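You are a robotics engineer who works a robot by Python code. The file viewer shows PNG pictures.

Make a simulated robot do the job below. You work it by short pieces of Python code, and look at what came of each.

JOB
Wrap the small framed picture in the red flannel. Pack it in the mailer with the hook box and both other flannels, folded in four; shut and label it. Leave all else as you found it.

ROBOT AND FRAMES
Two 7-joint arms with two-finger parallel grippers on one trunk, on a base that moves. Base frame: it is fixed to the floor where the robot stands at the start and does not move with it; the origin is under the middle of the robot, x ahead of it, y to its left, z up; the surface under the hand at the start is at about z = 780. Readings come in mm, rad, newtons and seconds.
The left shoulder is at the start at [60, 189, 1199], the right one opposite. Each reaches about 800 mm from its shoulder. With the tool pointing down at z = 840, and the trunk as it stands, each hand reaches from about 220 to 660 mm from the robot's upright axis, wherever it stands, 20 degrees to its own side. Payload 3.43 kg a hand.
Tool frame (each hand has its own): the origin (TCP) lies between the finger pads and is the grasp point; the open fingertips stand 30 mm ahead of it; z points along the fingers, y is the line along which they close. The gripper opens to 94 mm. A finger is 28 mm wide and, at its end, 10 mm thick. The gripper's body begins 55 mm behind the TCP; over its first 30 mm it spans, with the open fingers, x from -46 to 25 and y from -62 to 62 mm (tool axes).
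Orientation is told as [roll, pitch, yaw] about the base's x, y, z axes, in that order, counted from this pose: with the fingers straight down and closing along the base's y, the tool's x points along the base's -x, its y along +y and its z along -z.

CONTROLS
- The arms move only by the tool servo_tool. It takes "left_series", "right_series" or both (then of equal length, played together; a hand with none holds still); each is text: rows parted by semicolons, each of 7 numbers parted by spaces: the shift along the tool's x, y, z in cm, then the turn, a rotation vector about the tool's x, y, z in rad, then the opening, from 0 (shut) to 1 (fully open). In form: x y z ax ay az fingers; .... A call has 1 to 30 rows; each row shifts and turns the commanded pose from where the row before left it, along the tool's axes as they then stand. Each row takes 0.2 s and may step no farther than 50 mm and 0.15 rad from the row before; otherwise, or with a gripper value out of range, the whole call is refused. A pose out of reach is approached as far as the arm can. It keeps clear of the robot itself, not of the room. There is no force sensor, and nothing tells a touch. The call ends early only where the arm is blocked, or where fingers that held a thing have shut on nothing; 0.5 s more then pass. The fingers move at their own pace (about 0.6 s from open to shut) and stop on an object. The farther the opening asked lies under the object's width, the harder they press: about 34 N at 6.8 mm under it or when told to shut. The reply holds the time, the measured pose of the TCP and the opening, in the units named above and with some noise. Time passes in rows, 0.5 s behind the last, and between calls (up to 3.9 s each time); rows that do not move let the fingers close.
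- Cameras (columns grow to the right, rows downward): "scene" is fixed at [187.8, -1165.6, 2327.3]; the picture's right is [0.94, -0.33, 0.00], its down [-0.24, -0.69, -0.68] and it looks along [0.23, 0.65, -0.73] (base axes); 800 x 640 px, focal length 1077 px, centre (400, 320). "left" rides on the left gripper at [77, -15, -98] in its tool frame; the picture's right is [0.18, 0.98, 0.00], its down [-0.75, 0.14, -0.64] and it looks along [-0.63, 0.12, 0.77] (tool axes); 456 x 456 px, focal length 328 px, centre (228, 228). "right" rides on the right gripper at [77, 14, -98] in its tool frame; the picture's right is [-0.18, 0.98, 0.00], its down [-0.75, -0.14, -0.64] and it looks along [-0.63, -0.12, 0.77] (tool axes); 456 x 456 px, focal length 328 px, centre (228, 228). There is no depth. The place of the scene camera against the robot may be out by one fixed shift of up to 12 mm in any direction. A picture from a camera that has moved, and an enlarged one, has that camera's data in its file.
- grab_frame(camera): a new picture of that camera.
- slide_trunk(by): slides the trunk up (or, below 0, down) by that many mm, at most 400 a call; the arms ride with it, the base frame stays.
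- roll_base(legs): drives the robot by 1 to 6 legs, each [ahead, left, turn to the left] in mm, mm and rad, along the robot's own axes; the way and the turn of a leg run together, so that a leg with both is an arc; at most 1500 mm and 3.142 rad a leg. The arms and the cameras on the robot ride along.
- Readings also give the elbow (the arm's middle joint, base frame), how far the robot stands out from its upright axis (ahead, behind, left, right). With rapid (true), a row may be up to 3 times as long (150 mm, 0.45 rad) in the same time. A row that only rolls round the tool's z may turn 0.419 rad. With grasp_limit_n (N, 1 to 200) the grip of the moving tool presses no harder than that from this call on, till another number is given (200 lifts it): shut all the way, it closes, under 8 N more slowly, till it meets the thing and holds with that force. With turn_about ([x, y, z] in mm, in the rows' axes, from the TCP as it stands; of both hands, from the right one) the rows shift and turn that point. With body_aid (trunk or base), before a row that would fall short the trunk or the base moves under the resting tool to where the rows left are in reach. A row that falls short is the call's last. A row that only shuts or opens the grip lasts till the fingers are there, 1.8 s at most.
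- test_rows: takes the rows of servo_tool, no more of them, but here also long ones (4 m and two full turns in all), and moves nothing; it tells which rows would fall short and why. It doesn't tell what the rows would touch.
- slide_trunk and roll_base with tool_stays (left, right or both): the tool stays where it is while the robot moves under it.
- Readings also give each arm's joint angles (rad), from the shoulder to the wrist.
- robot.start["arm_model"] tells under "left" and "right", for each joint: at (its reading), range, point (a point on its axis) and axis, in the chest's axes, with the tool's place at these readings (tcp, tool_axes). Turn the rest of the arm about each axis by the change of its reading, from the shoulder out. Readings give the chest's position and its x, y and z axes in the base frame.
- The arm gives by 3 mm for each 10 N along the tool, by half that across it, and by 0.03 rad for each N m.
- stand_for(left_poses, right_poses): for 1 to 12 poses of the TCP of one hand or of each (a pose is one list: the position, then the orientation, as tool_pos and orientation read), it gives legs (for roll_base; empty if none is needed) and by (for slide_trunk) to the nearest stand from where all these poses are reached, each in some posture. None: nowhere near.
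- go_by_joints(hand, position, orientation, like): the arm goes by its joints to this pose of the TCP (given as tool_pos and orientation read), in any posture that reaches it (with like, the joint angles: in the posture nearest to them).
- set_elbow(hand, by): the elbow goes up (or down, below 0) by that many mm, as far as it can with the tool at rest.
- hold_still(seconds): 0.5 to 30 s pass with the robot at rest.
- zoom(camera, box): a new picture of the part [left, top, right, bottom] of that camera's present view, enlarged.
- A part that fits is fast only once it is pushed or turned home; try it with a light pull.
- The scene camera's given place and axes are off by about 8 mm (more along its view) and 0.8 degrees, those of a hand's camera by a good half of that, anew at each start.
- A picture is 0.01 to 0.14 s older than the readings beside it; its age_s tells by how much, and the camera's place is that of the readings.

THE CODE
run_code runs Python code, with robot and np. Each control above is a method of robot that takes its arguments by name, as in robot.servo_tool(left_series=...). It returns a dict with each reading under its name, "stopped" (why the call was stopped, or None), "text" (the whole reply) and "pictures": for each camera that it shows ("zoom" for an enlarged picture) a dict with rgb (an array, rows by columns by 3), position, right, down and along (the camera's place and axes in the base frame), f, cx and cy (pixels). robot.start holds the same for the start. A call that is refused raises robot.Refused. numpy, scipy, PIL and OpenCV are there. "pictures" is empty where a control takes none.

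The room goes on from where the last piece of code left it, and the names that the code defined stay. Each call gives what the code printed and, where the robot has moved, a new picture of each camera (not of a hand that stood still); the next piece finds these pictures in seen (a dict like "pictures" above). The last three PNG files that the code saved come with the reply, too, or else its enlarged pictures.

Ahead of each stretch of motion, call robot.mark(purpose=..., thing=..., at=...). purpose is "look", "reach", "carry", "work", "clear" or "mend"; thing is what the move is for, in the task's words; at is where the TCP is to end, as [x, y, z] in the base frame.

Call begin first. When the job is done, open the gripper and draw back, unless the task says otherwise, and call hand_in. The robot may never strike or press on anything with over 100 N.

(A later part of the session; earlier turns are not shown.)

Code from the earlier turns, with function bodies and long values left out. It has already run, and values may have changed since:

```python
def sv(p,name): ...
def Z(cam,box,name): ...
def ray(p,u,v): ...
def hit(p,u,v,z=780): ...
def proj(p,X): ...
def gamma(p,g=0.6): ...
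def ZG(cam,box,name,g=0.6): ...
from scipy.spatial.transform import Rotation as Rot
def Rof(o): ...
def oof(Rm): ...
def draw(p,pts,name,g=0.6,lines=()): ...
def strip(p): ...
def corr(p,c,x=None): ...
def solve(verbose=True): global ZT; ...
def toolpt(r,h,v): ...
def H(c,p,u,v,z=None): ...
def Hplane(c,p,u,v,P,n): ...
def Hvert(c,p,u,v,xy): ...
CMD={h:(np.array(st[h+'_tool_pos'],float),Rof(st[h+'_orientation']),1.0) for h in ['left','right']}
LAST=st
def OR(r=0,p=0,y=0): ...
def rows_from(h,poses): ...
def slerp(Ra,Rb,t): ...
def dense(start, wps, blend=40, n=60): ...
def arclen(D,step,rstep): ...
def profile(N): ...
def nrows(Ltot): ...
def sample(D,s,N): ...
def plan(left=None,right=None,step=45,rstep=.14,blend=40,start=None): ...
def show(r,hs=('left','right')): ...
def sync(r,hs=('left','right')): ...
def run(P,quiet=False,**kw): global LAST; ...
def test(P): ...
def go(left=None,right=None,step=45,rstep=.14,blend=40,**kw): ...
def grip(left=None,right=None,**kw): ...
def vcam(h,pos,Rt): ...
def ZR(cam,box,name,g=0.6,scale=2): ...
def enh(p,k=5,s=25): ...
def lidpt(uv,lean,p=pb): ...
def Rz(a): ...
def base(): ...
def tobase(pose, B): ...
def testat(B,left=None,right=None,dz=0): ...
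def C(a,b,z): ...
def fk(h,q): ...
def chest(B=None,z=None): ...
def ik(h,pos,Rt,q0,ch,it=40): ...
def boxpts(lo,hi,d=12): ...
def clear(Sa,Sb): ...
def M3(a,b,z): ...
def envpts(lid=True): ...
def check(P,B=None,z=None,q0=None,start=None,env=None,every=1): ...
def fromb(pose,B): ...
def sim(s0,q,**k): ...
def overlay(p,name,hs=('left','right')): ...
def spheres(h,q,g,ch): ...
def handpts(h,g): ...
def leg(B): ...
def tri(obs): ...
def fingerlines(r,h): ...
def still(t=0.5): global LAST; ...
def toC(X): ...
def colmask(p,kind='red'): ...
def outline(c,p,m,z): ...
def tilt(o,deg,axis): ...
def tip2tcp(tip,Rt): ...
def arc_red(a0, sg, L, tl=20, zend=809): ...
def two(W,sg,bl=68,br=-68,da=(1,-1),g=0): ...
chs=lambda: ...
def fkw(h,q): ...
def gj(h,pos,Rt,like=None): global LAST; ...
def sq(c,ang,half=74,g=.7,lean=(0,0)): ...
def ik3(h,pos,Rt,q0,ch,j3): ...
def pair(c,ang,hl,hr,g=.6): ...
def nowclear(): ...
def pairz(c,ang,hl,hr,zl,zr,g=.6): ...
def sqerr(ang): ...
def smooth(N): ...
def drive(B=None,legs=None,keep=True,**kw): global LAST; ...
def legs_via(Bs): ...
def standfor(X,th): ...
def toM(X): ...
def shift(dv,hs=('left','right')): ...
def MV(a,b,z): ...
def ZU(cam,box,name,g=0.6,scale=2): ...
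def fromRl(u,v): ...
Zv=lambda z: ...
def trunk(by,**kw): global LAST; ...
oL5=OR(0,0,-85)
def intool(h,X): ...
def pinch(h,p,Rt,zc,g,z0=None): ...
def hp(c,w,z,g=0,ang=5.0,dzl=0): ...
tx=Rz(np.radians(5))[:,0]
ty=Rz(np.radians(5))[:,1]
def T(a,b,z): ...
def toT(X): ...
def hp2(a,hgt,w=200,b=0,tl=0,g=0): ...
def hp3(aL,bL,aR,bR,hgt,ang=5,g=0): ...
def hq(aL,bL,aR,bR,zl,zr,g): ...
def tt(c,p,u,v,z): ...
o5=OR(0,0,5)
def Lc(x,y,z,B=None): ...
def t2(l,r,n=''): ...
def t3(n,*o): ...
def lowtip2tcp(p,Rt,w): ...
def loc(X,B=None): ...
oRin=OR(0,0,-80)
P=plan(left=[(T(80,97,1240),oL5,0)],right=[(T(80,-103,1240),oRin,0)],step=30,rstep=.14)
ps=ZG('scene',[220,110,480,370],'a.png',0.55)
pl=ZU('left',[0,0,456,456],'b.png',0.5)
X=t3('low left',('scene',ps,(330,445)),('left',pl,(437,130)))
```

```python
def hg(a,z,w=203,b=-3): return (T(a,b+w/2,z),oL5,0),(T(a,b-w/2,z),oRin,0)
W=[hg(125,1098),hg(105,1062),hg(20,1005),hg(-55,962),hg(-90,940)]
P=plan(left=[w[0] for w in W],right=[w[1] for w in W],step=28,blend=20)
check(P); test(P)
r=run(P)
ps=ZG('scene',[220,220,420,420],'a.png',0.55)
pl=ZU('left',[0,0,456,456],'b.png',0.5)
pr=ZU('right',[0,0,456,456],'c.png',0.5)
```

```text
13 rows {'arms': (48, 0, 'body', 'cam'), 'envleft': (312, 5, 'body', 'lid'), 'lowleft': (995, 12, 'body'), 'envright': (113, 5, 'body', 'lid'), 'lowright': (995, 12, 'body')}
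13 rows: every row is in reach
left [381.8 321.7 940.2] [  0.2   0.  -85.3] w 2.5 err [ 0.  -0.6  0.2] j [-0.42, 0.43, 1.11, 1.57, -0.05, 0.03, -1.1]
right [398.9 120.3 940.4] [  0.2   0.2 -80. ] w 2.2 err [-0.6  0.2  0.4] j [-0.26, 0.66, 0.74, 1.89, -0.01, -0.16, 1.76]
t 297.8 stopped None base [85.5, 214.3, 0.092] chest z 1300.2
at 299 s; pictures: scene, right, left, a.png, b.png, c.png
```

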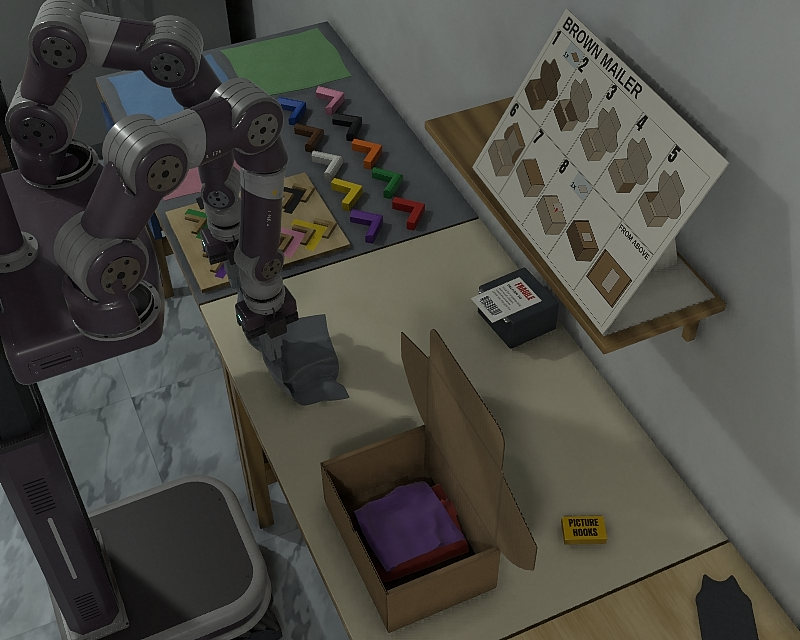

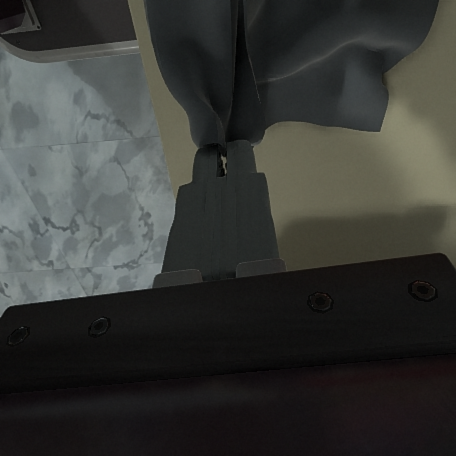

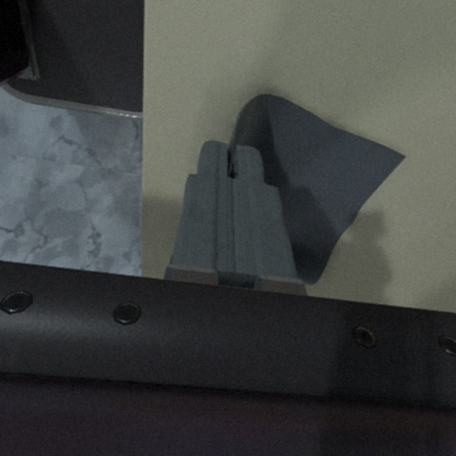

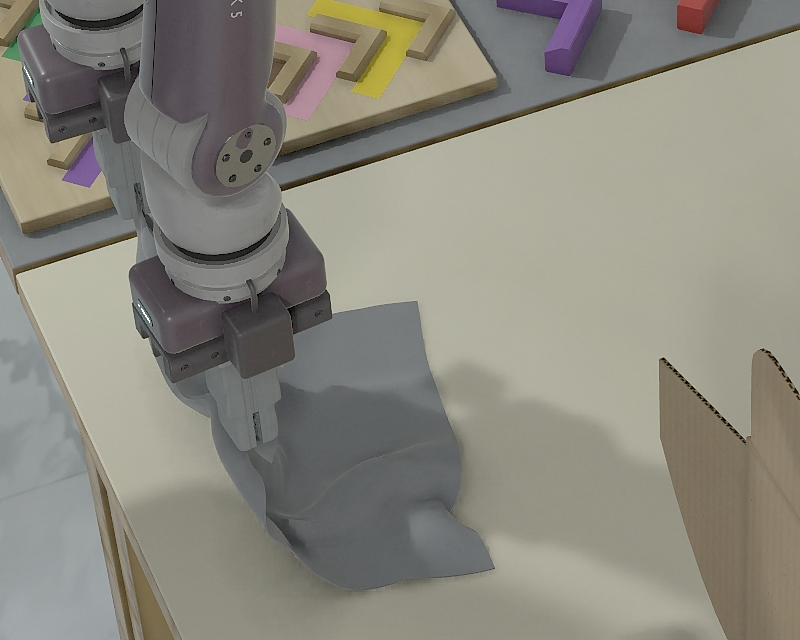

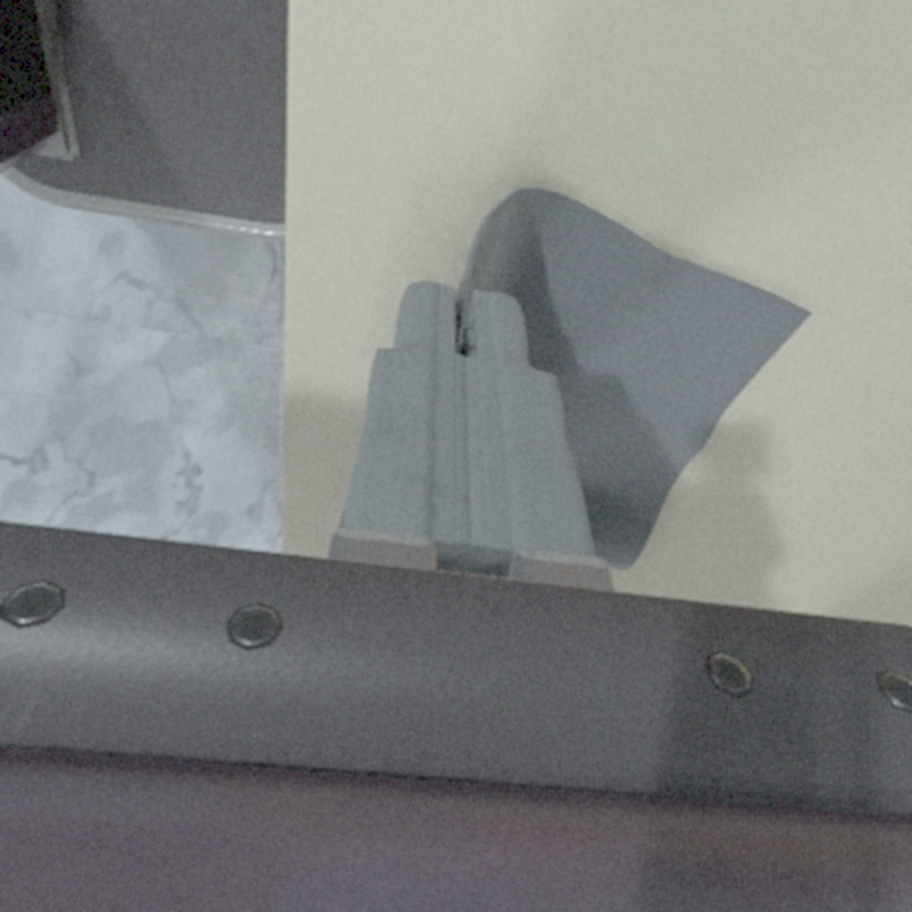

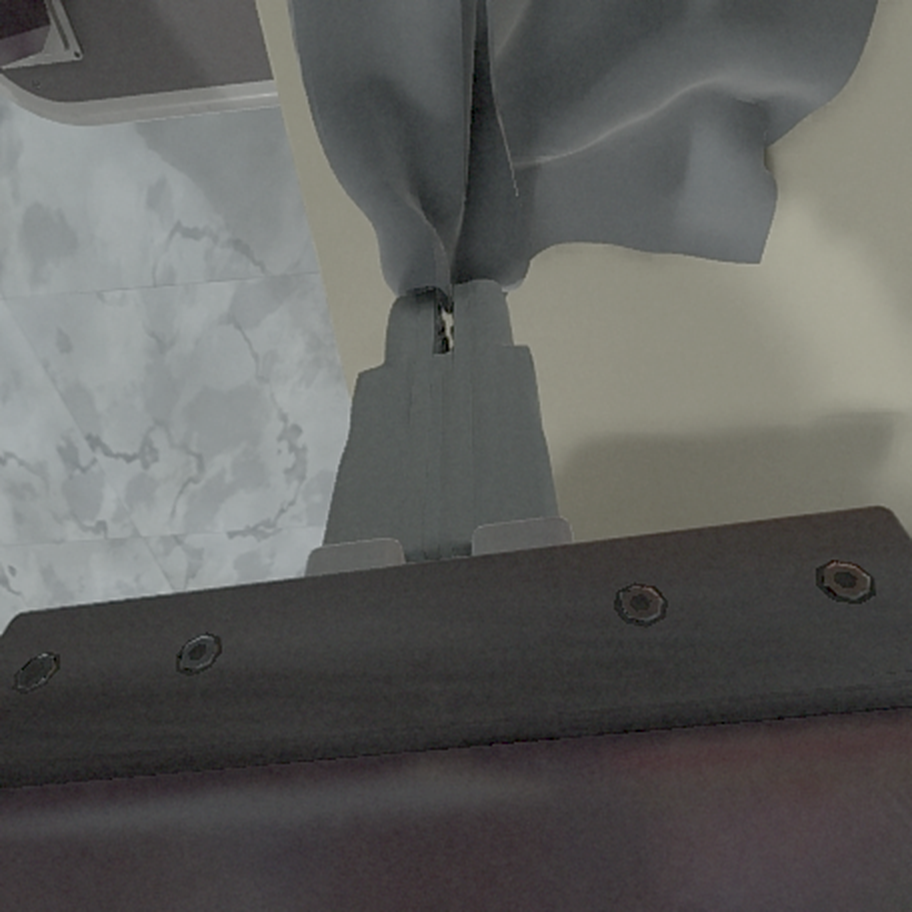

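```python
A=t3('far left',('scene',ps,(417,302)),('left',pl,(810,314))); Bq=t3('far right',('scene',ps,(494,569)),('right',pr,(760,262)))
print(toT(A),toT(Bq)); print(tt('scene',ps,417,302,784),tt('scene',ps,494,569,784),tt('left',pl,810,314,784),tt('right',pr,760,262,784))
print('left side',tt('left',pl,680,258,784),tt('left',pl,560,197,788),'right side',tt('scene',ps,420,579,784),tt('scene',ps,355,589,788))
print('far edge',[tt('scene',ps,u,v,z) for u,v,z in ((430,375,784),(445,420,786),(461,465,797),(452,508,786))])
p2=ZG('scene',[250,310,360,410],'a.png',0.5)
```

```text
far left [542.6 306.  782.5] [2.5, 2.5]
far right [521.7  82.7 781.3] [1.6, 1.6]
[ 68.8  68.3 782.5] [  28.5 -152.4  781.3]
[65.8 65.2] [  26.1 -155.1] [70.6 69. ] [  29.1 -151.2]
left side [ 5.9 82.7] [-49.4  98.6] right side [ -15.9 -144. ] [ -53.9 -138.3]
far edge [array([49.9,  3.8]), array([ 43.7, -36.3]), array([ 35.5, -83.1]), array([  21. , -103.1])]
at 301 s; pictures: a.png
```

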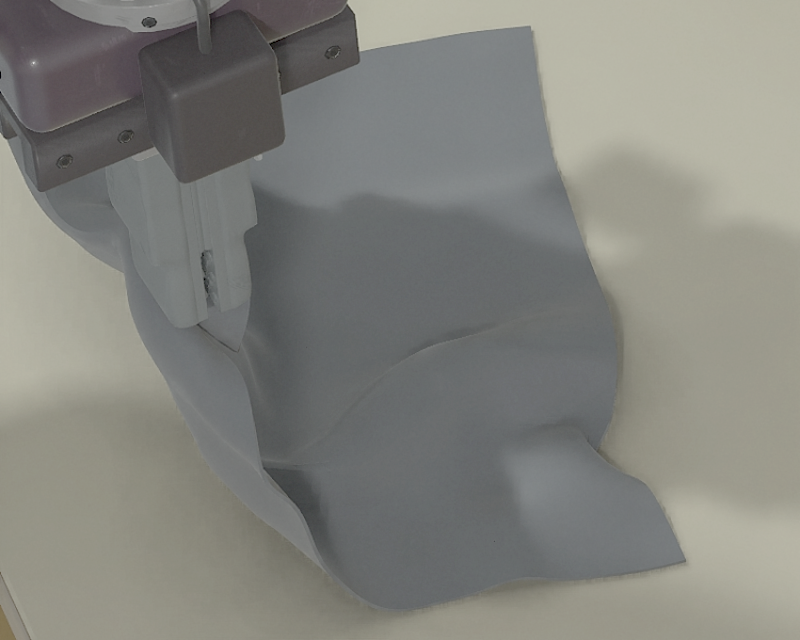

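```python
Ud=np.radians(-13); U0=T(48.5,-42,0); ux=np.cos(Ud)*tx+np.sin(Ud)*ty; uv_=np.cross([0,0,1],ux)
def U(a,b,z): return U0+a*ux+b*uv_+Zv(z)
def toU(X): d=np.array(X)-U0; return np.array([d@ux,d@uv_,X[2]])
oLu=OR(0,0,-98); oRu=OR(0,0,-93)
Lw=[(U(a,b,813+h),oLu,0) for a,b,h in ((-152,105,118),(-110,105,111),(-60,104,84),(-27,104,42),(-17,104,24))]
Rw=[(U(a,b,813+h),oRu,0) for a,b,h in ((-150,-94,88),(-116,-95,83),(-80,-96,65),(-50,-96,38),(-41,-96,27))]
rows={'left':[],'right':[]}
st={h:CMD[h] for h in CMD}
for l,r_ in zip(Lw,Rw):
    n=max(1,int(np.ceil(max(np.linalg.norm(l[0]-st['left'][0]),np.linalg.norm(r_[0]-st['right'][0]))/20)))
    for h,w in (('left',l),('right',r_)):
        for k in range(1,n+1):
            t=k/n; rows[h].append((st[h][0]*(1-t)+w[0]*t,Rot.from_rotvec(Rot.from_matrix(w[1]@st[h][1].T).as_rotvec()*t).as_matrix()@st[h][1],0))
        st[h]=w
check(rows); test(rows)
```

```text
14 rows {'arms': (46, 1, 'body', 'cam'), 'envleft': (272, 13, 'wrist', 'lid'), 'lowleft': (892, 13, 'body'), 'envright': (113, 13, 'wrist', 'lid'), 'lowright': (895, 13, 'body')}
14 rows: every row is in reach
at 301 s; pictures: scene
```

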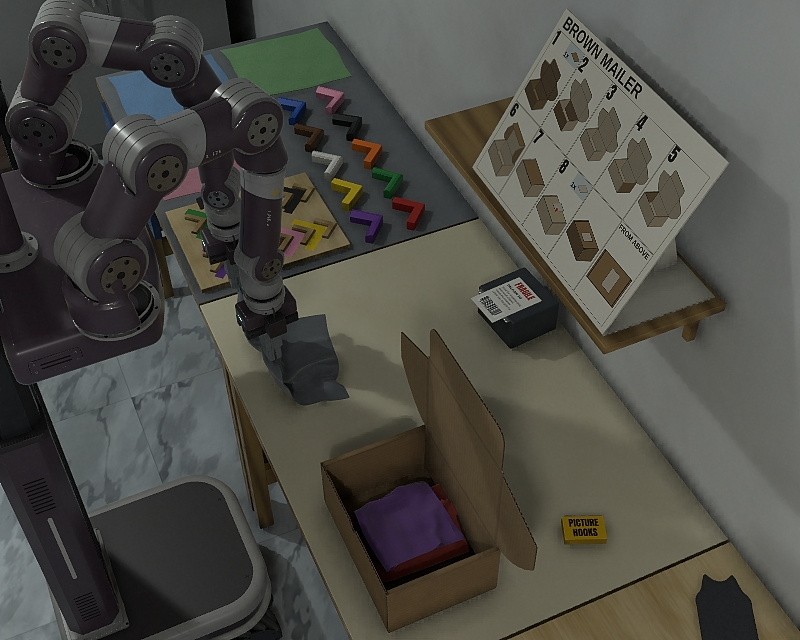

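```python
r=run(rows)
ps=ZG('scene',[240,280,400,430],'a.png',0.5)
pl=ZU('left',[0,0,456,456],'b.png',0.5)
pr=ZU('right',[0,0,456,456],'c.png',0.5)
```

```text
left [527.8 299.9 837.2] [  0.1   0.1 -97.9] w 2.5 err [-1.8  0.2  0.2] j [-0.36, 1.13, 0.78, 0.84, -0.01, 0.39, -1.44]
right [476.8 104.5 839.9] [  0.2   0.  -92.8] w 2.1 err [-1.2 -0.5 -0.1] j [-0.13, 1.11, 0.56, 1.5, 0.03, -0.04, 1.81]
t 303.9 stopped None base [85.5, 214.3, 0.092] chest z 1297.0
at 304 s; pictures: scene, right, left, a.png, b.png, c.png
```

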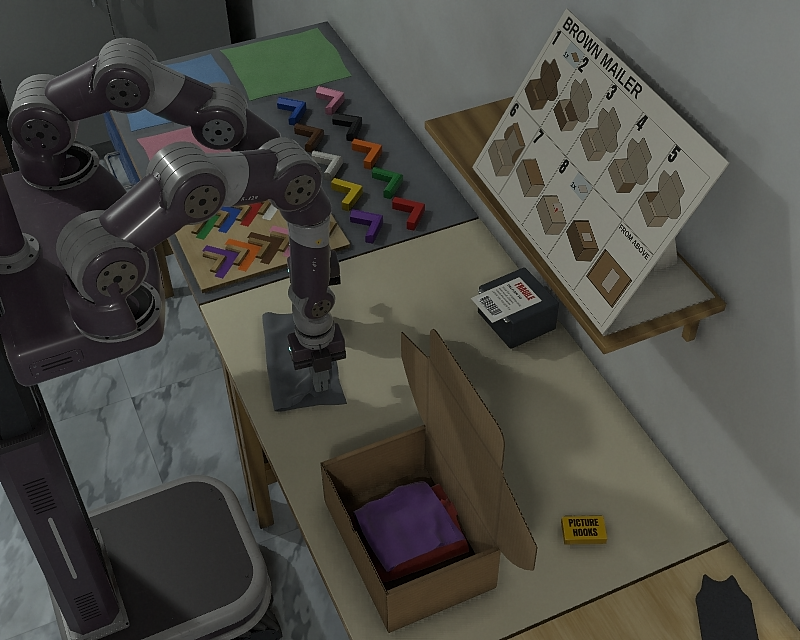

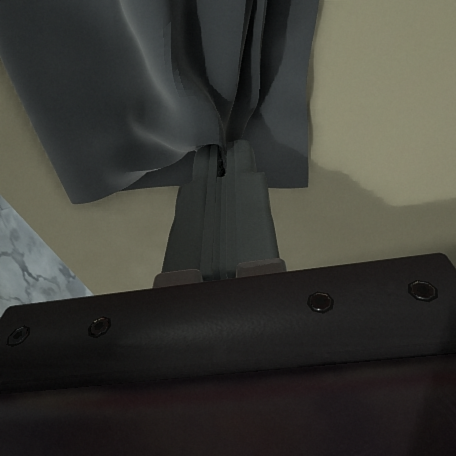

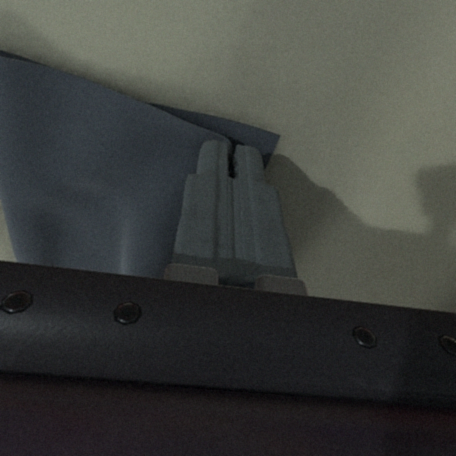

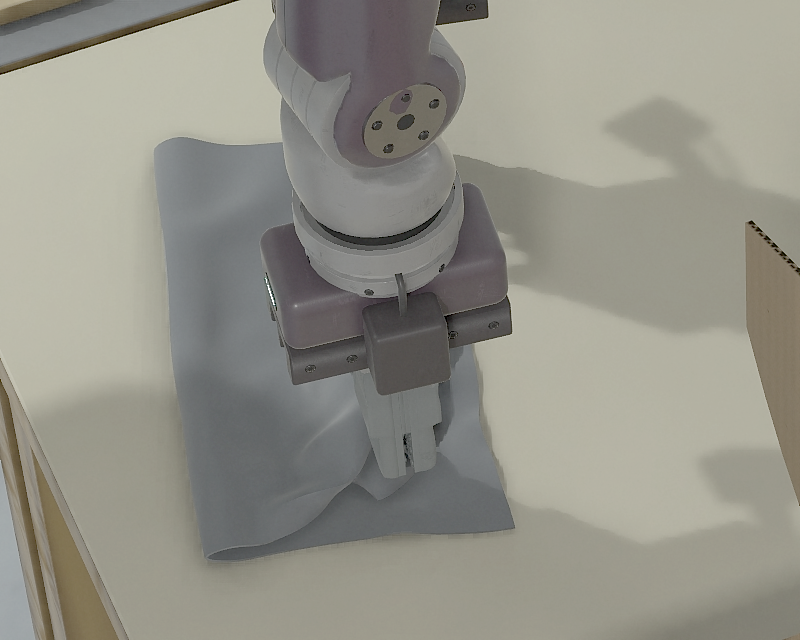

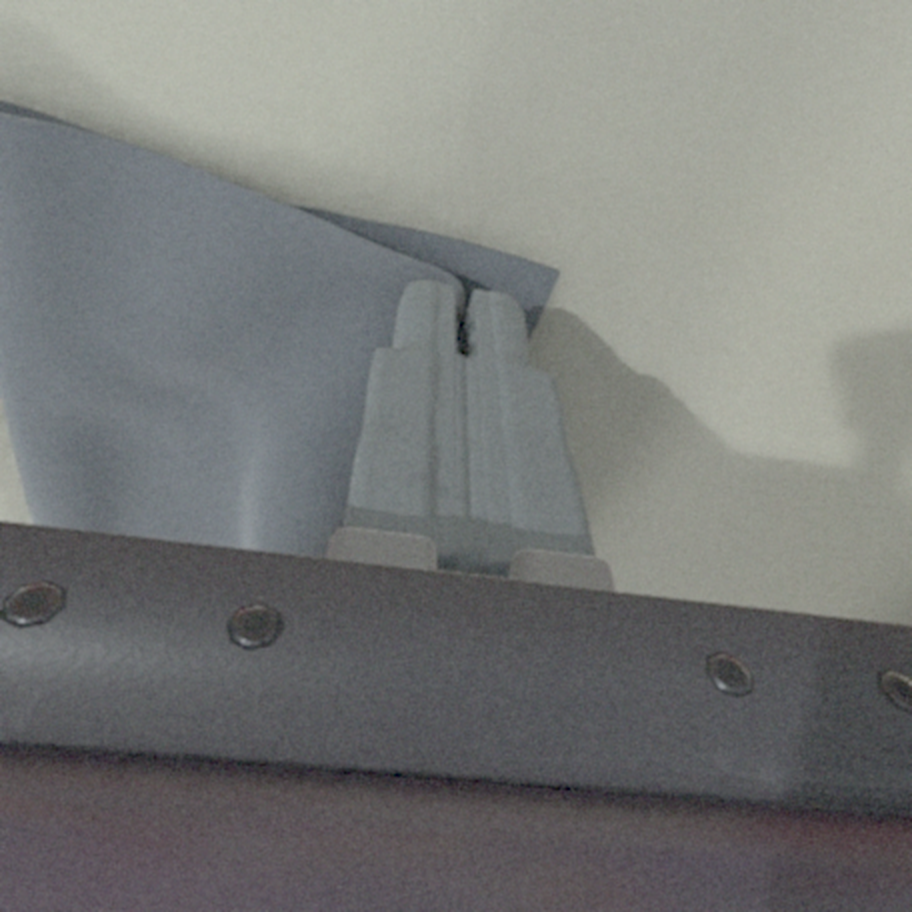

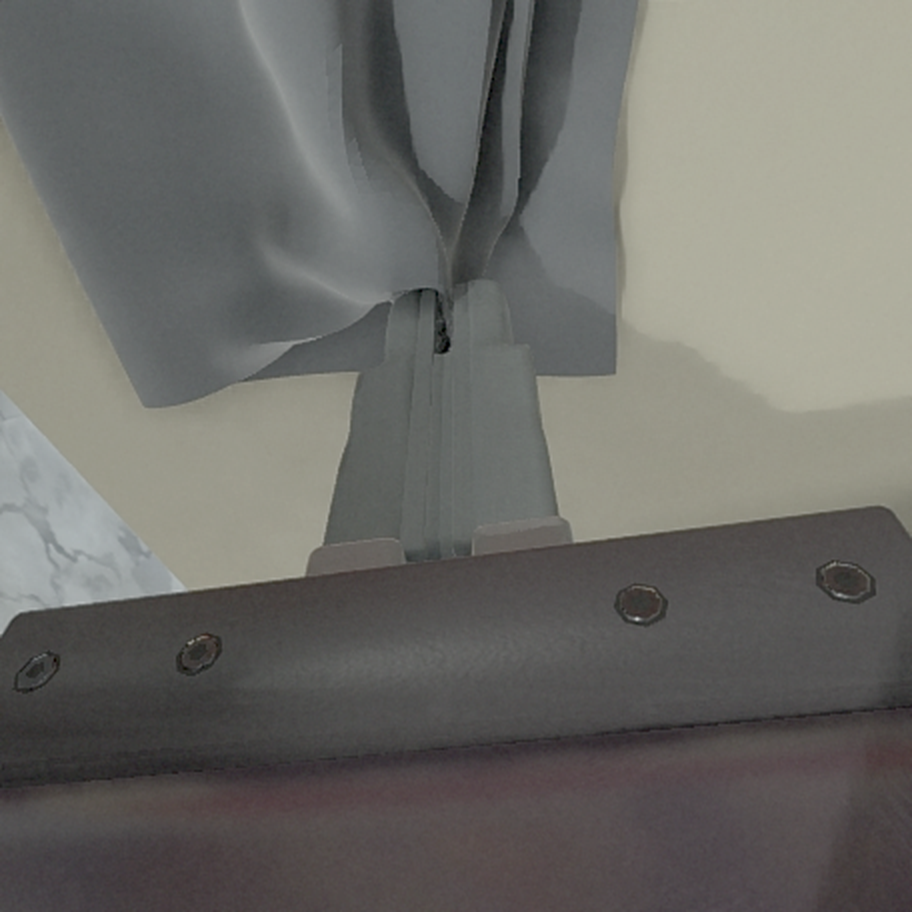

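```python
def uu(c,p,u,v,z): return toU(H(c,p,u,v,z))[:2].round()
print('low FR',uu('scene',ps,514,528,784),uu('right',pr,615,374,784),'low FL',uu('left',pl,559,271,784))
print('fold R',uu('scene',ps,205,555,788),uu('right',pr,145,406,790),'fold L',uu('scene',ps,155,146,790))
print('flap tip',uu('scene',ps,378,498,788),uu('scene',ps,378,498,795),'edge',uu('scene',ps,355,483,800),uu('scene',ps,310,522,792))
for h in CMD: print(h,toU(LAST[h+'_tool_pos']))
p2=ZG('scene',[285,350,365,420],'a.png',0.45)
pr2=ZU('right',[130,40,330,240],'c.png',0.45)
```

```text
low FR [  -4. -128.] [  -0. -124.] low FL [  6. 116.]
fold R [-137. -119.] [-130. -118.] fold L [-131.  129.]
flap tip [ -59. -103.] [ -60. -109.] edge [ -69. -102.] [ -90. -113.]
left [-18.8 103.9 837.2]
right [-42.1 -96.7 839.9]
at 304 s; pictures: a.png, c.png
```

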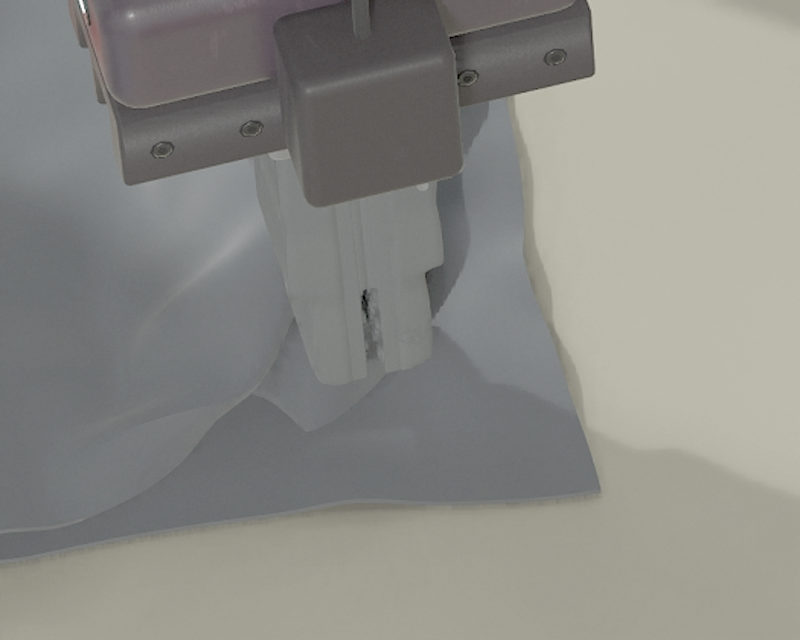

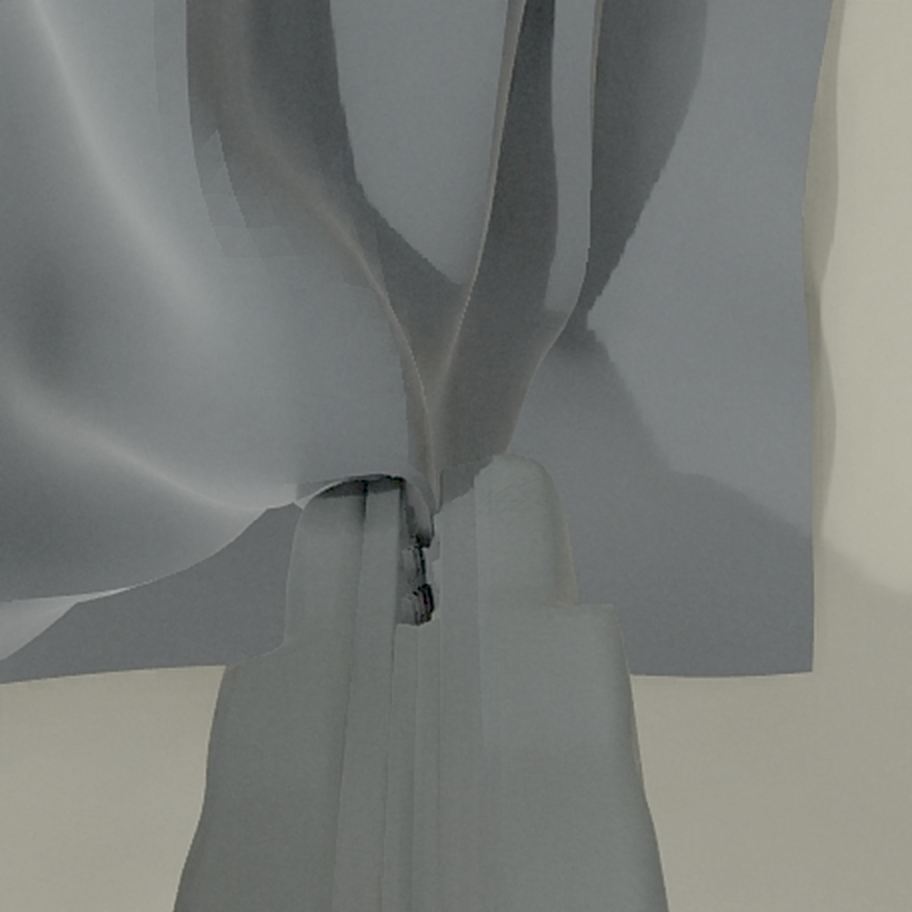

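```python
l1=U(-9,106,829); r1=U(-42,-102,850)
rows={'left':[((CMD['left'][0]+l1)/2,oLu,0),(l1,oLu,0),(l1,oLu,.36)],'right':[((CMD['right'][0]+r1)/2,oRu,0),(r1,oRu,0),(r1,oRu,.36)]}
rows['left'].insert(2,rows['left'][1]); rows['right'].insert(2,rows['right'][1])
P1=plan(left=[(U(-9,110,860),oLu,.36),(U(-15,135,890),oLu,.36)],right=[(U(-42,-102,875),oRu,.36),(U(-40,-110,895),oRu,.36)],start={h:rows[h][-1] for h in rows},step=30)
for h in rows: rows[h]+=P1[h]
check(rows)
r=run(rows)
ps=ZG('scene',[240,280,400,430],'a.png',0.5)
pl=ZU('left',[0,0,456,456],'b.png',0.5)
pr=ZU('right',[0,0,456,456],'c.png',0.5)
```

```text
8 rows {'arms': (53, 0, 'body', 'cam'), 'envleft': (271, 1, 'wrist', 'lid'), 'lowleft': (884, 1, 'body'), 'envright': (104, 7, 'body', 'lid'), 'lowright': (900, 0, 'body')}
left [535.3 329.8 889.7] [ -0.1   0.  -98. ] w 33.4 err [-0.6 -0.4 -0.3] j [-0.28, 0.93, 0.82, 0.98, -0.0, 0.41, -1.52]
right [477.   90.7 894.6] [ -0.1   0.1 -92.8] w 34.0 err [-0.1 -0.3 -0.4] j [-0.09, 0.96, 0.5, 1.7, -0.14, -0.02, 1.94]
t 306.4 stopped None base [85.5, 214.3, 0.092] chest z 1297.1
at 306 s; pictures: scene, right, left, a.png, b.png, c.png
```

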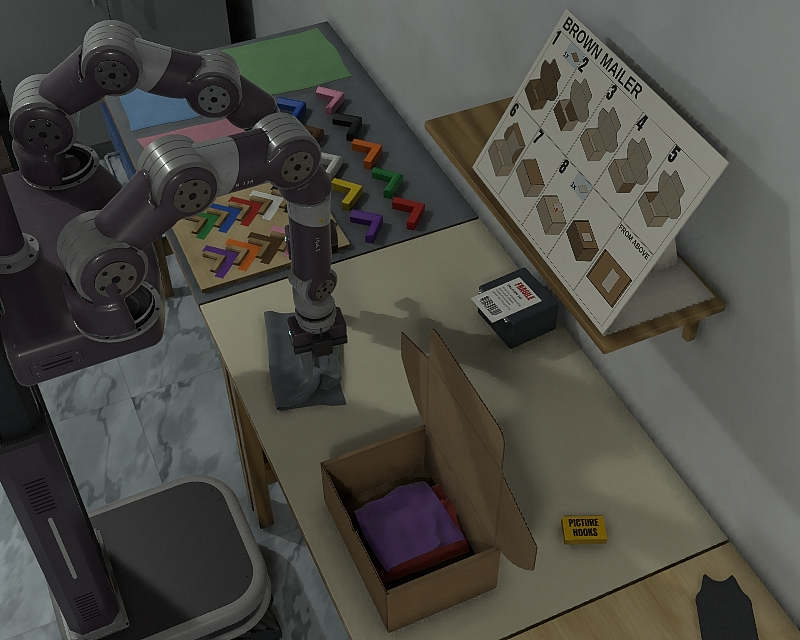

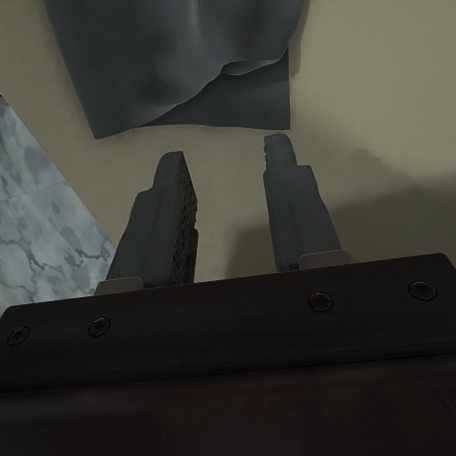

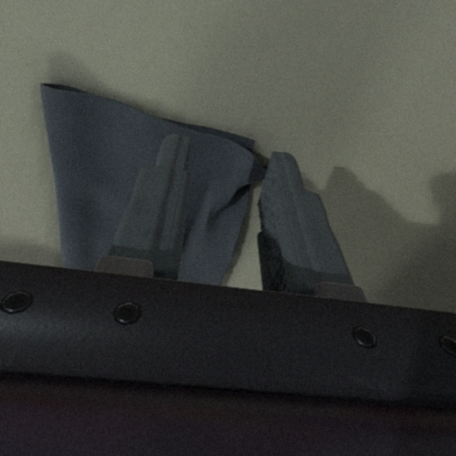

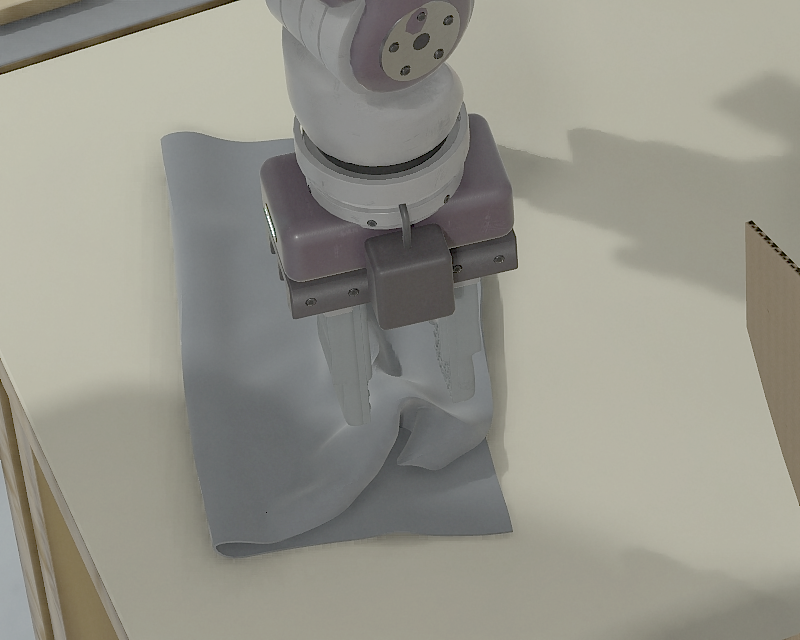

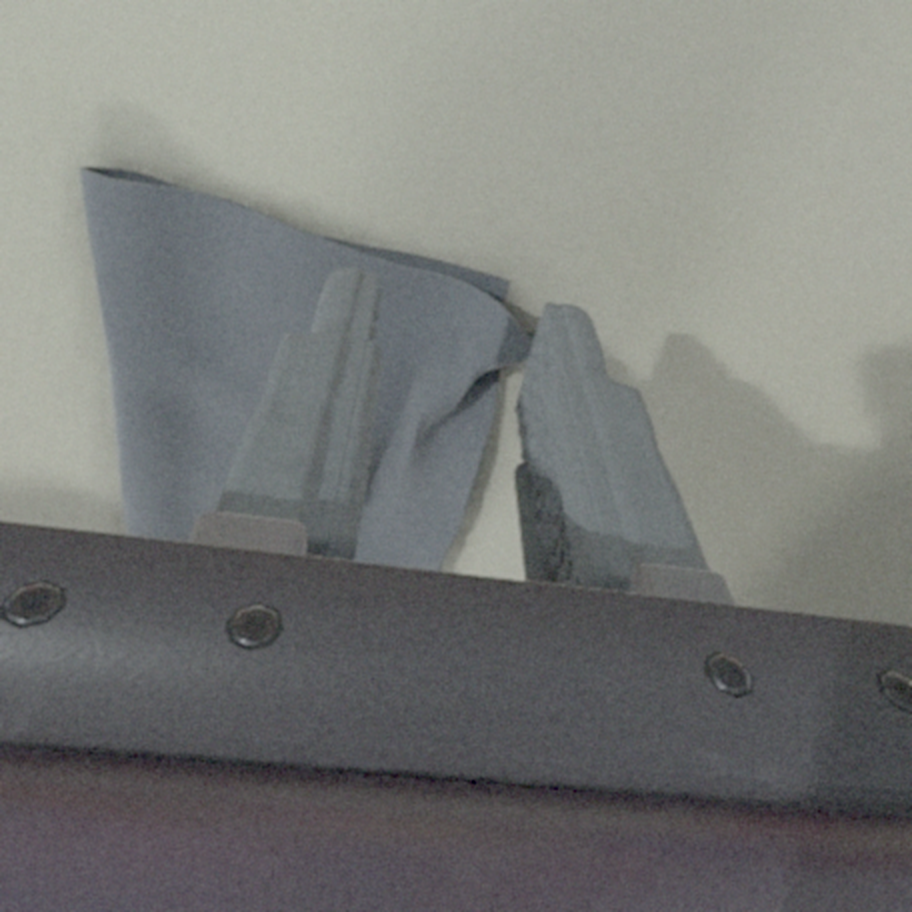

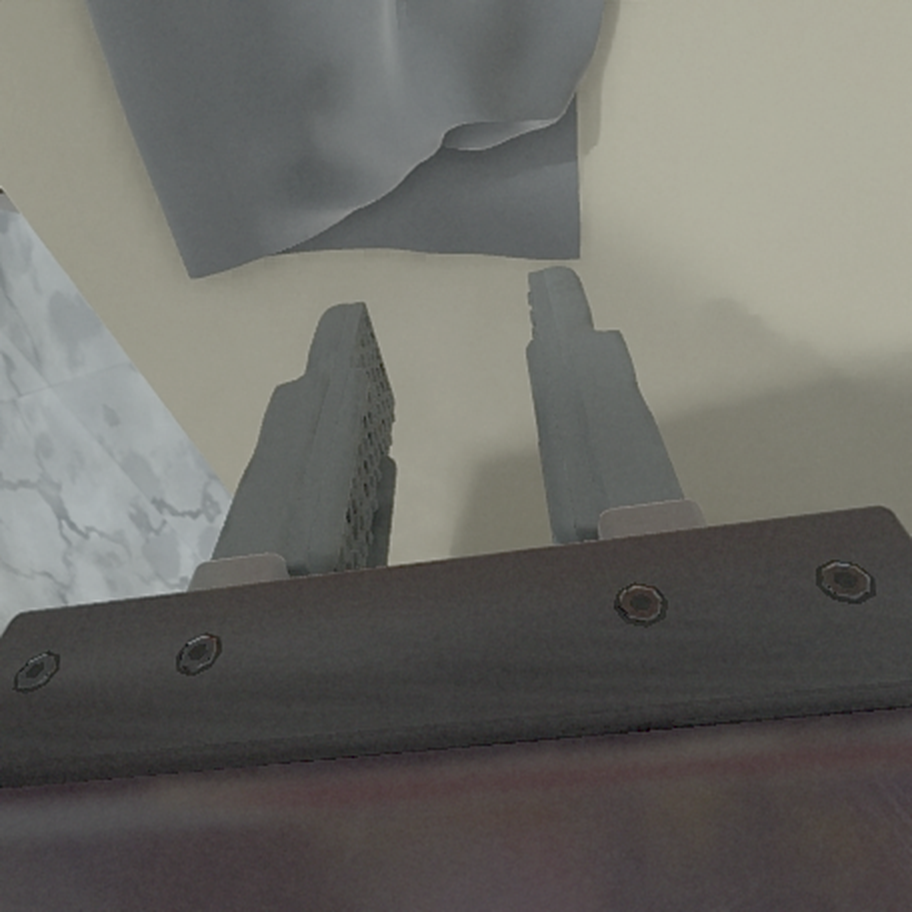

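```python
p2=ZG('scene',[285,345,365,415],'a.png',0.45)
pr2=ZU('right',[150,0,320,170],'c.png',0.45)
print('low FR',uu('scene',ps,512,532,784),uu('right',pr,580,258,784),'low FL',uu('left',pl,509,282,784))
print('fold R',uu('scene',ps,215,549,788),uu('right',pr,190,277,790),'fold L',uu('scene',ps,162,138,790),uu('left',pl,83,168,792))
```

```text
low FR [  -5. -130.] [  -1. -127.] low FL [  6. 119.]
fold R [-133. -117.] [-129. -119.] fold L [-127.  133.] [-122.  134.]
at 306 s; pictures: a.png, c.png
```

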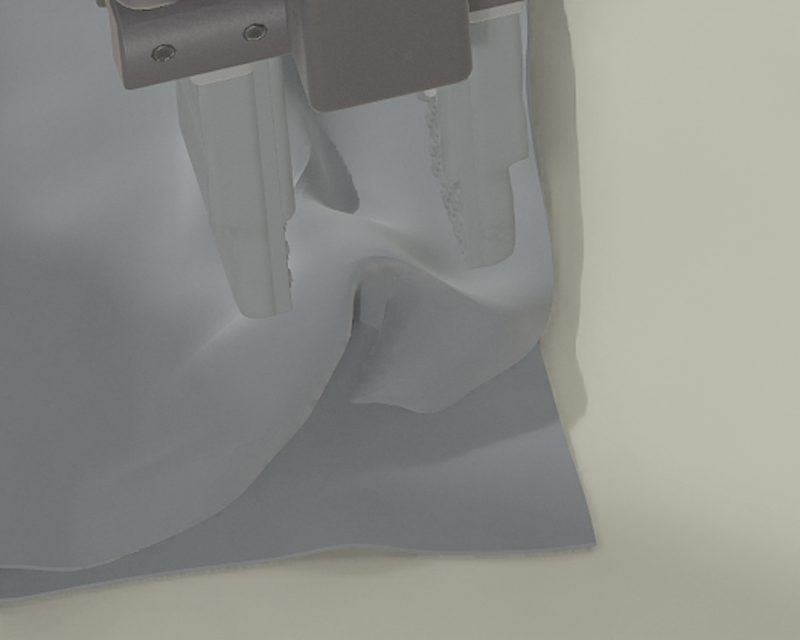

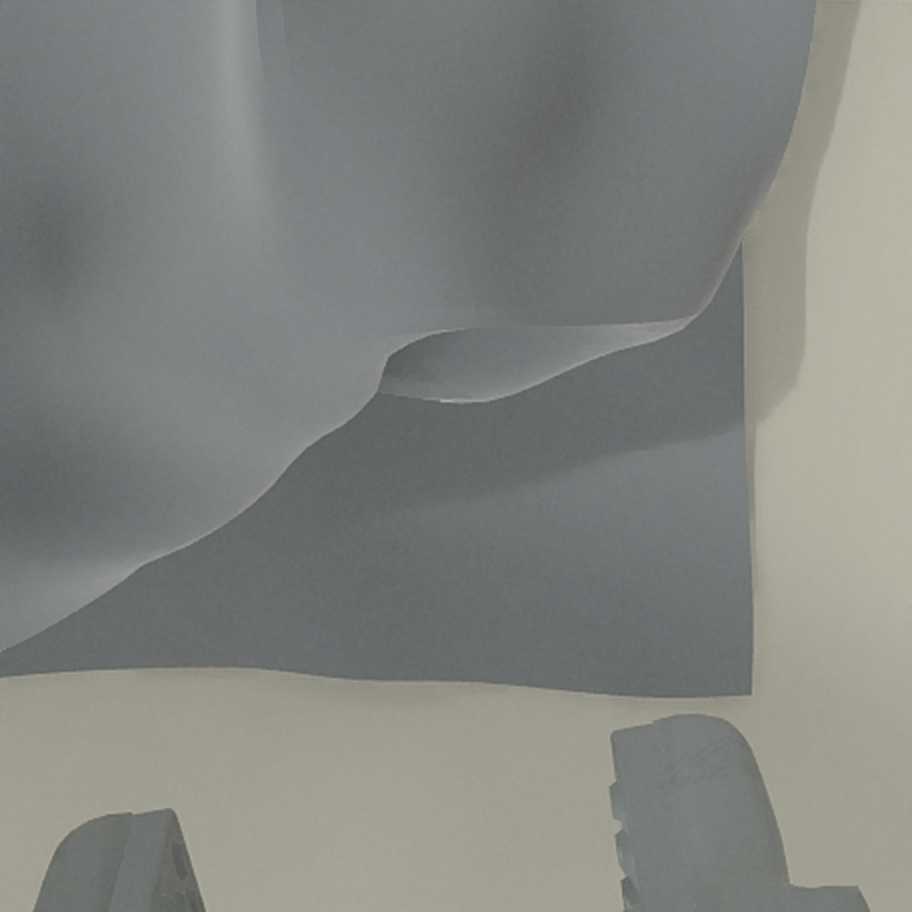

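```python
oC=OR(0,0,-13)
robot.mark(purpose='work',thing='grey flannel (second fold by its middle line)',at=U(-63,2,812).tolist())
P=plan(left=[(Lc(340,290,1000),oL5,.36)],right=[(U(-58,-20,880),OR(0,0,-35),.43),(U(-63,2,845),oC,.43)],step=35,blend=15)
check(P); test(P)
r=run(P)
ps=ZG('scene',[240,280,400,430],'a.png',0.5)
pr=ZU('right',[0,0,456,456],'c.png',0.5)
```

```text
12 rows {'arms': (96, 0, 'body', 'cam'), 'envleft': (313, 0, 'body', 'lid'), 'lowleft': (951, 0, 'body'), 'envright': (111, 0, 'body', 'lid'), 'lowright': (900, 11, 'body')}
12 rows: every row is in reach
left [ 397.   533.8 1000.1] [ -0.2   0.  -85.1] w 33.4 err [-0.4 -0.5  0.1] j [0.34, 0.25, 1.04, 1.61, -0.0, 0.24, -1.91]
right [468.8 205.  844. ] [  0.    0.2 -12.6] w 40.0 err [-1.1 -0.1 -1. ] j [-0.41, 1.44, -0.09, 1.8, -0.77, -0.0, 1.5]
t 310.0 stopped None base [85.5, 214.3, 0.092] chest z 1297.3
at 310 s; pictures: scene, right, left, a.png, c.png
```

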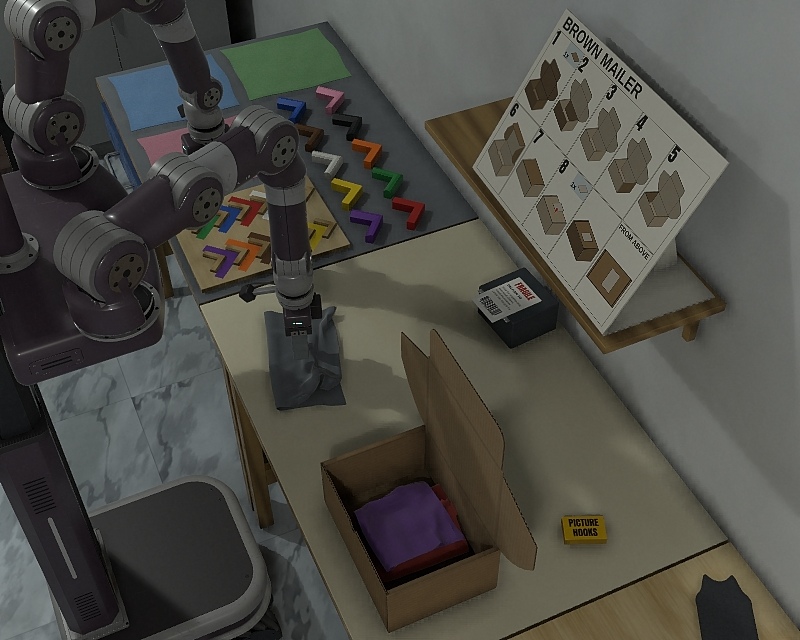

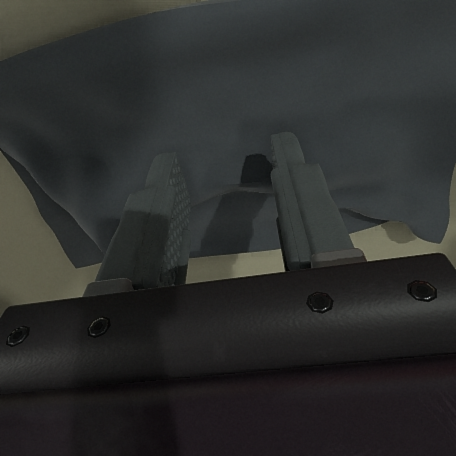

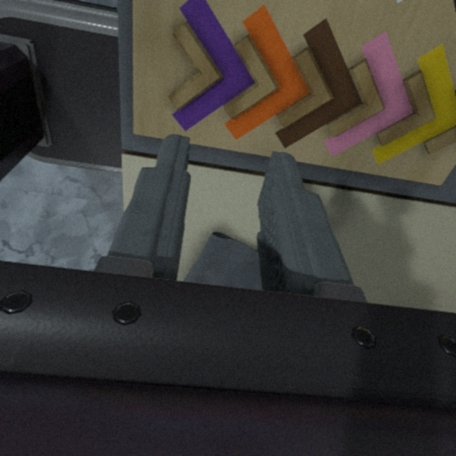

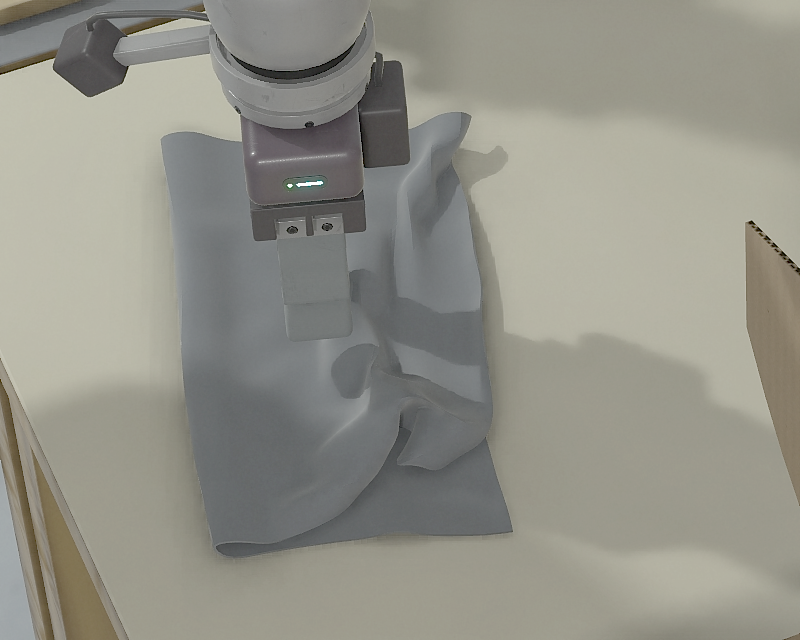

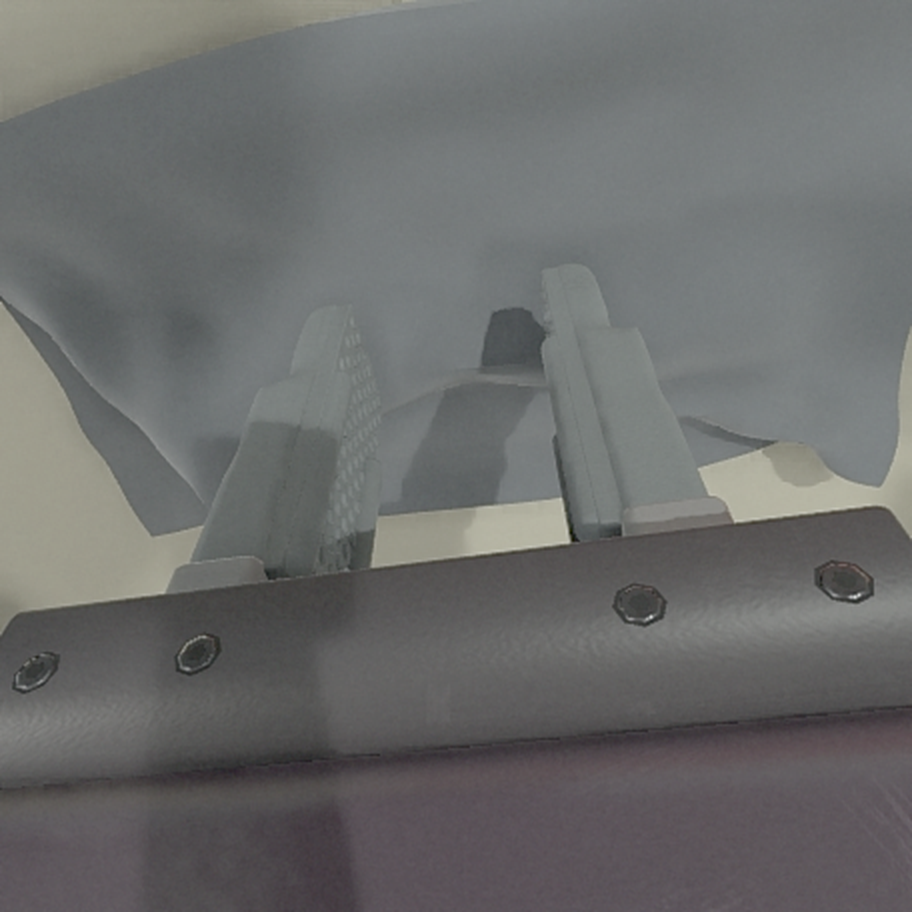

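```python
r=run({'right':pinch('right',U(-64,2,0),oC,811.6,.43)})
if r['right_gripper_width']>3.6:
    robot.mark(purpose='carry',thing='grey flannel',at=T(0,-50,1050).tolist())
    P=plan(right=[(U(-64,2,900),oC,0),(U(-62,2,965),oC,0),(T(0,-50,1050),o5,0)],step=30)
    check(P); r=run(P)
ps=ZG('scene',[210,190,410,390],'a.png',0.55)
pr=ZU('right',[0,0,456,456],'c.png',0.5)
```

```text
right [469.4 206.5 814.4] [  0.1   0.1 -12.6] w 3.4 err [0.5 1.2 2.8] j [-0.42, 1.53, -0.09, 1.7, -0.76, -0.0, 1.49]
t 312.4 stopped None base [85.5, 214.4, 0.092] chest z 1297.2
at 312 s; pictures: scene, right, a.png, c.png
```

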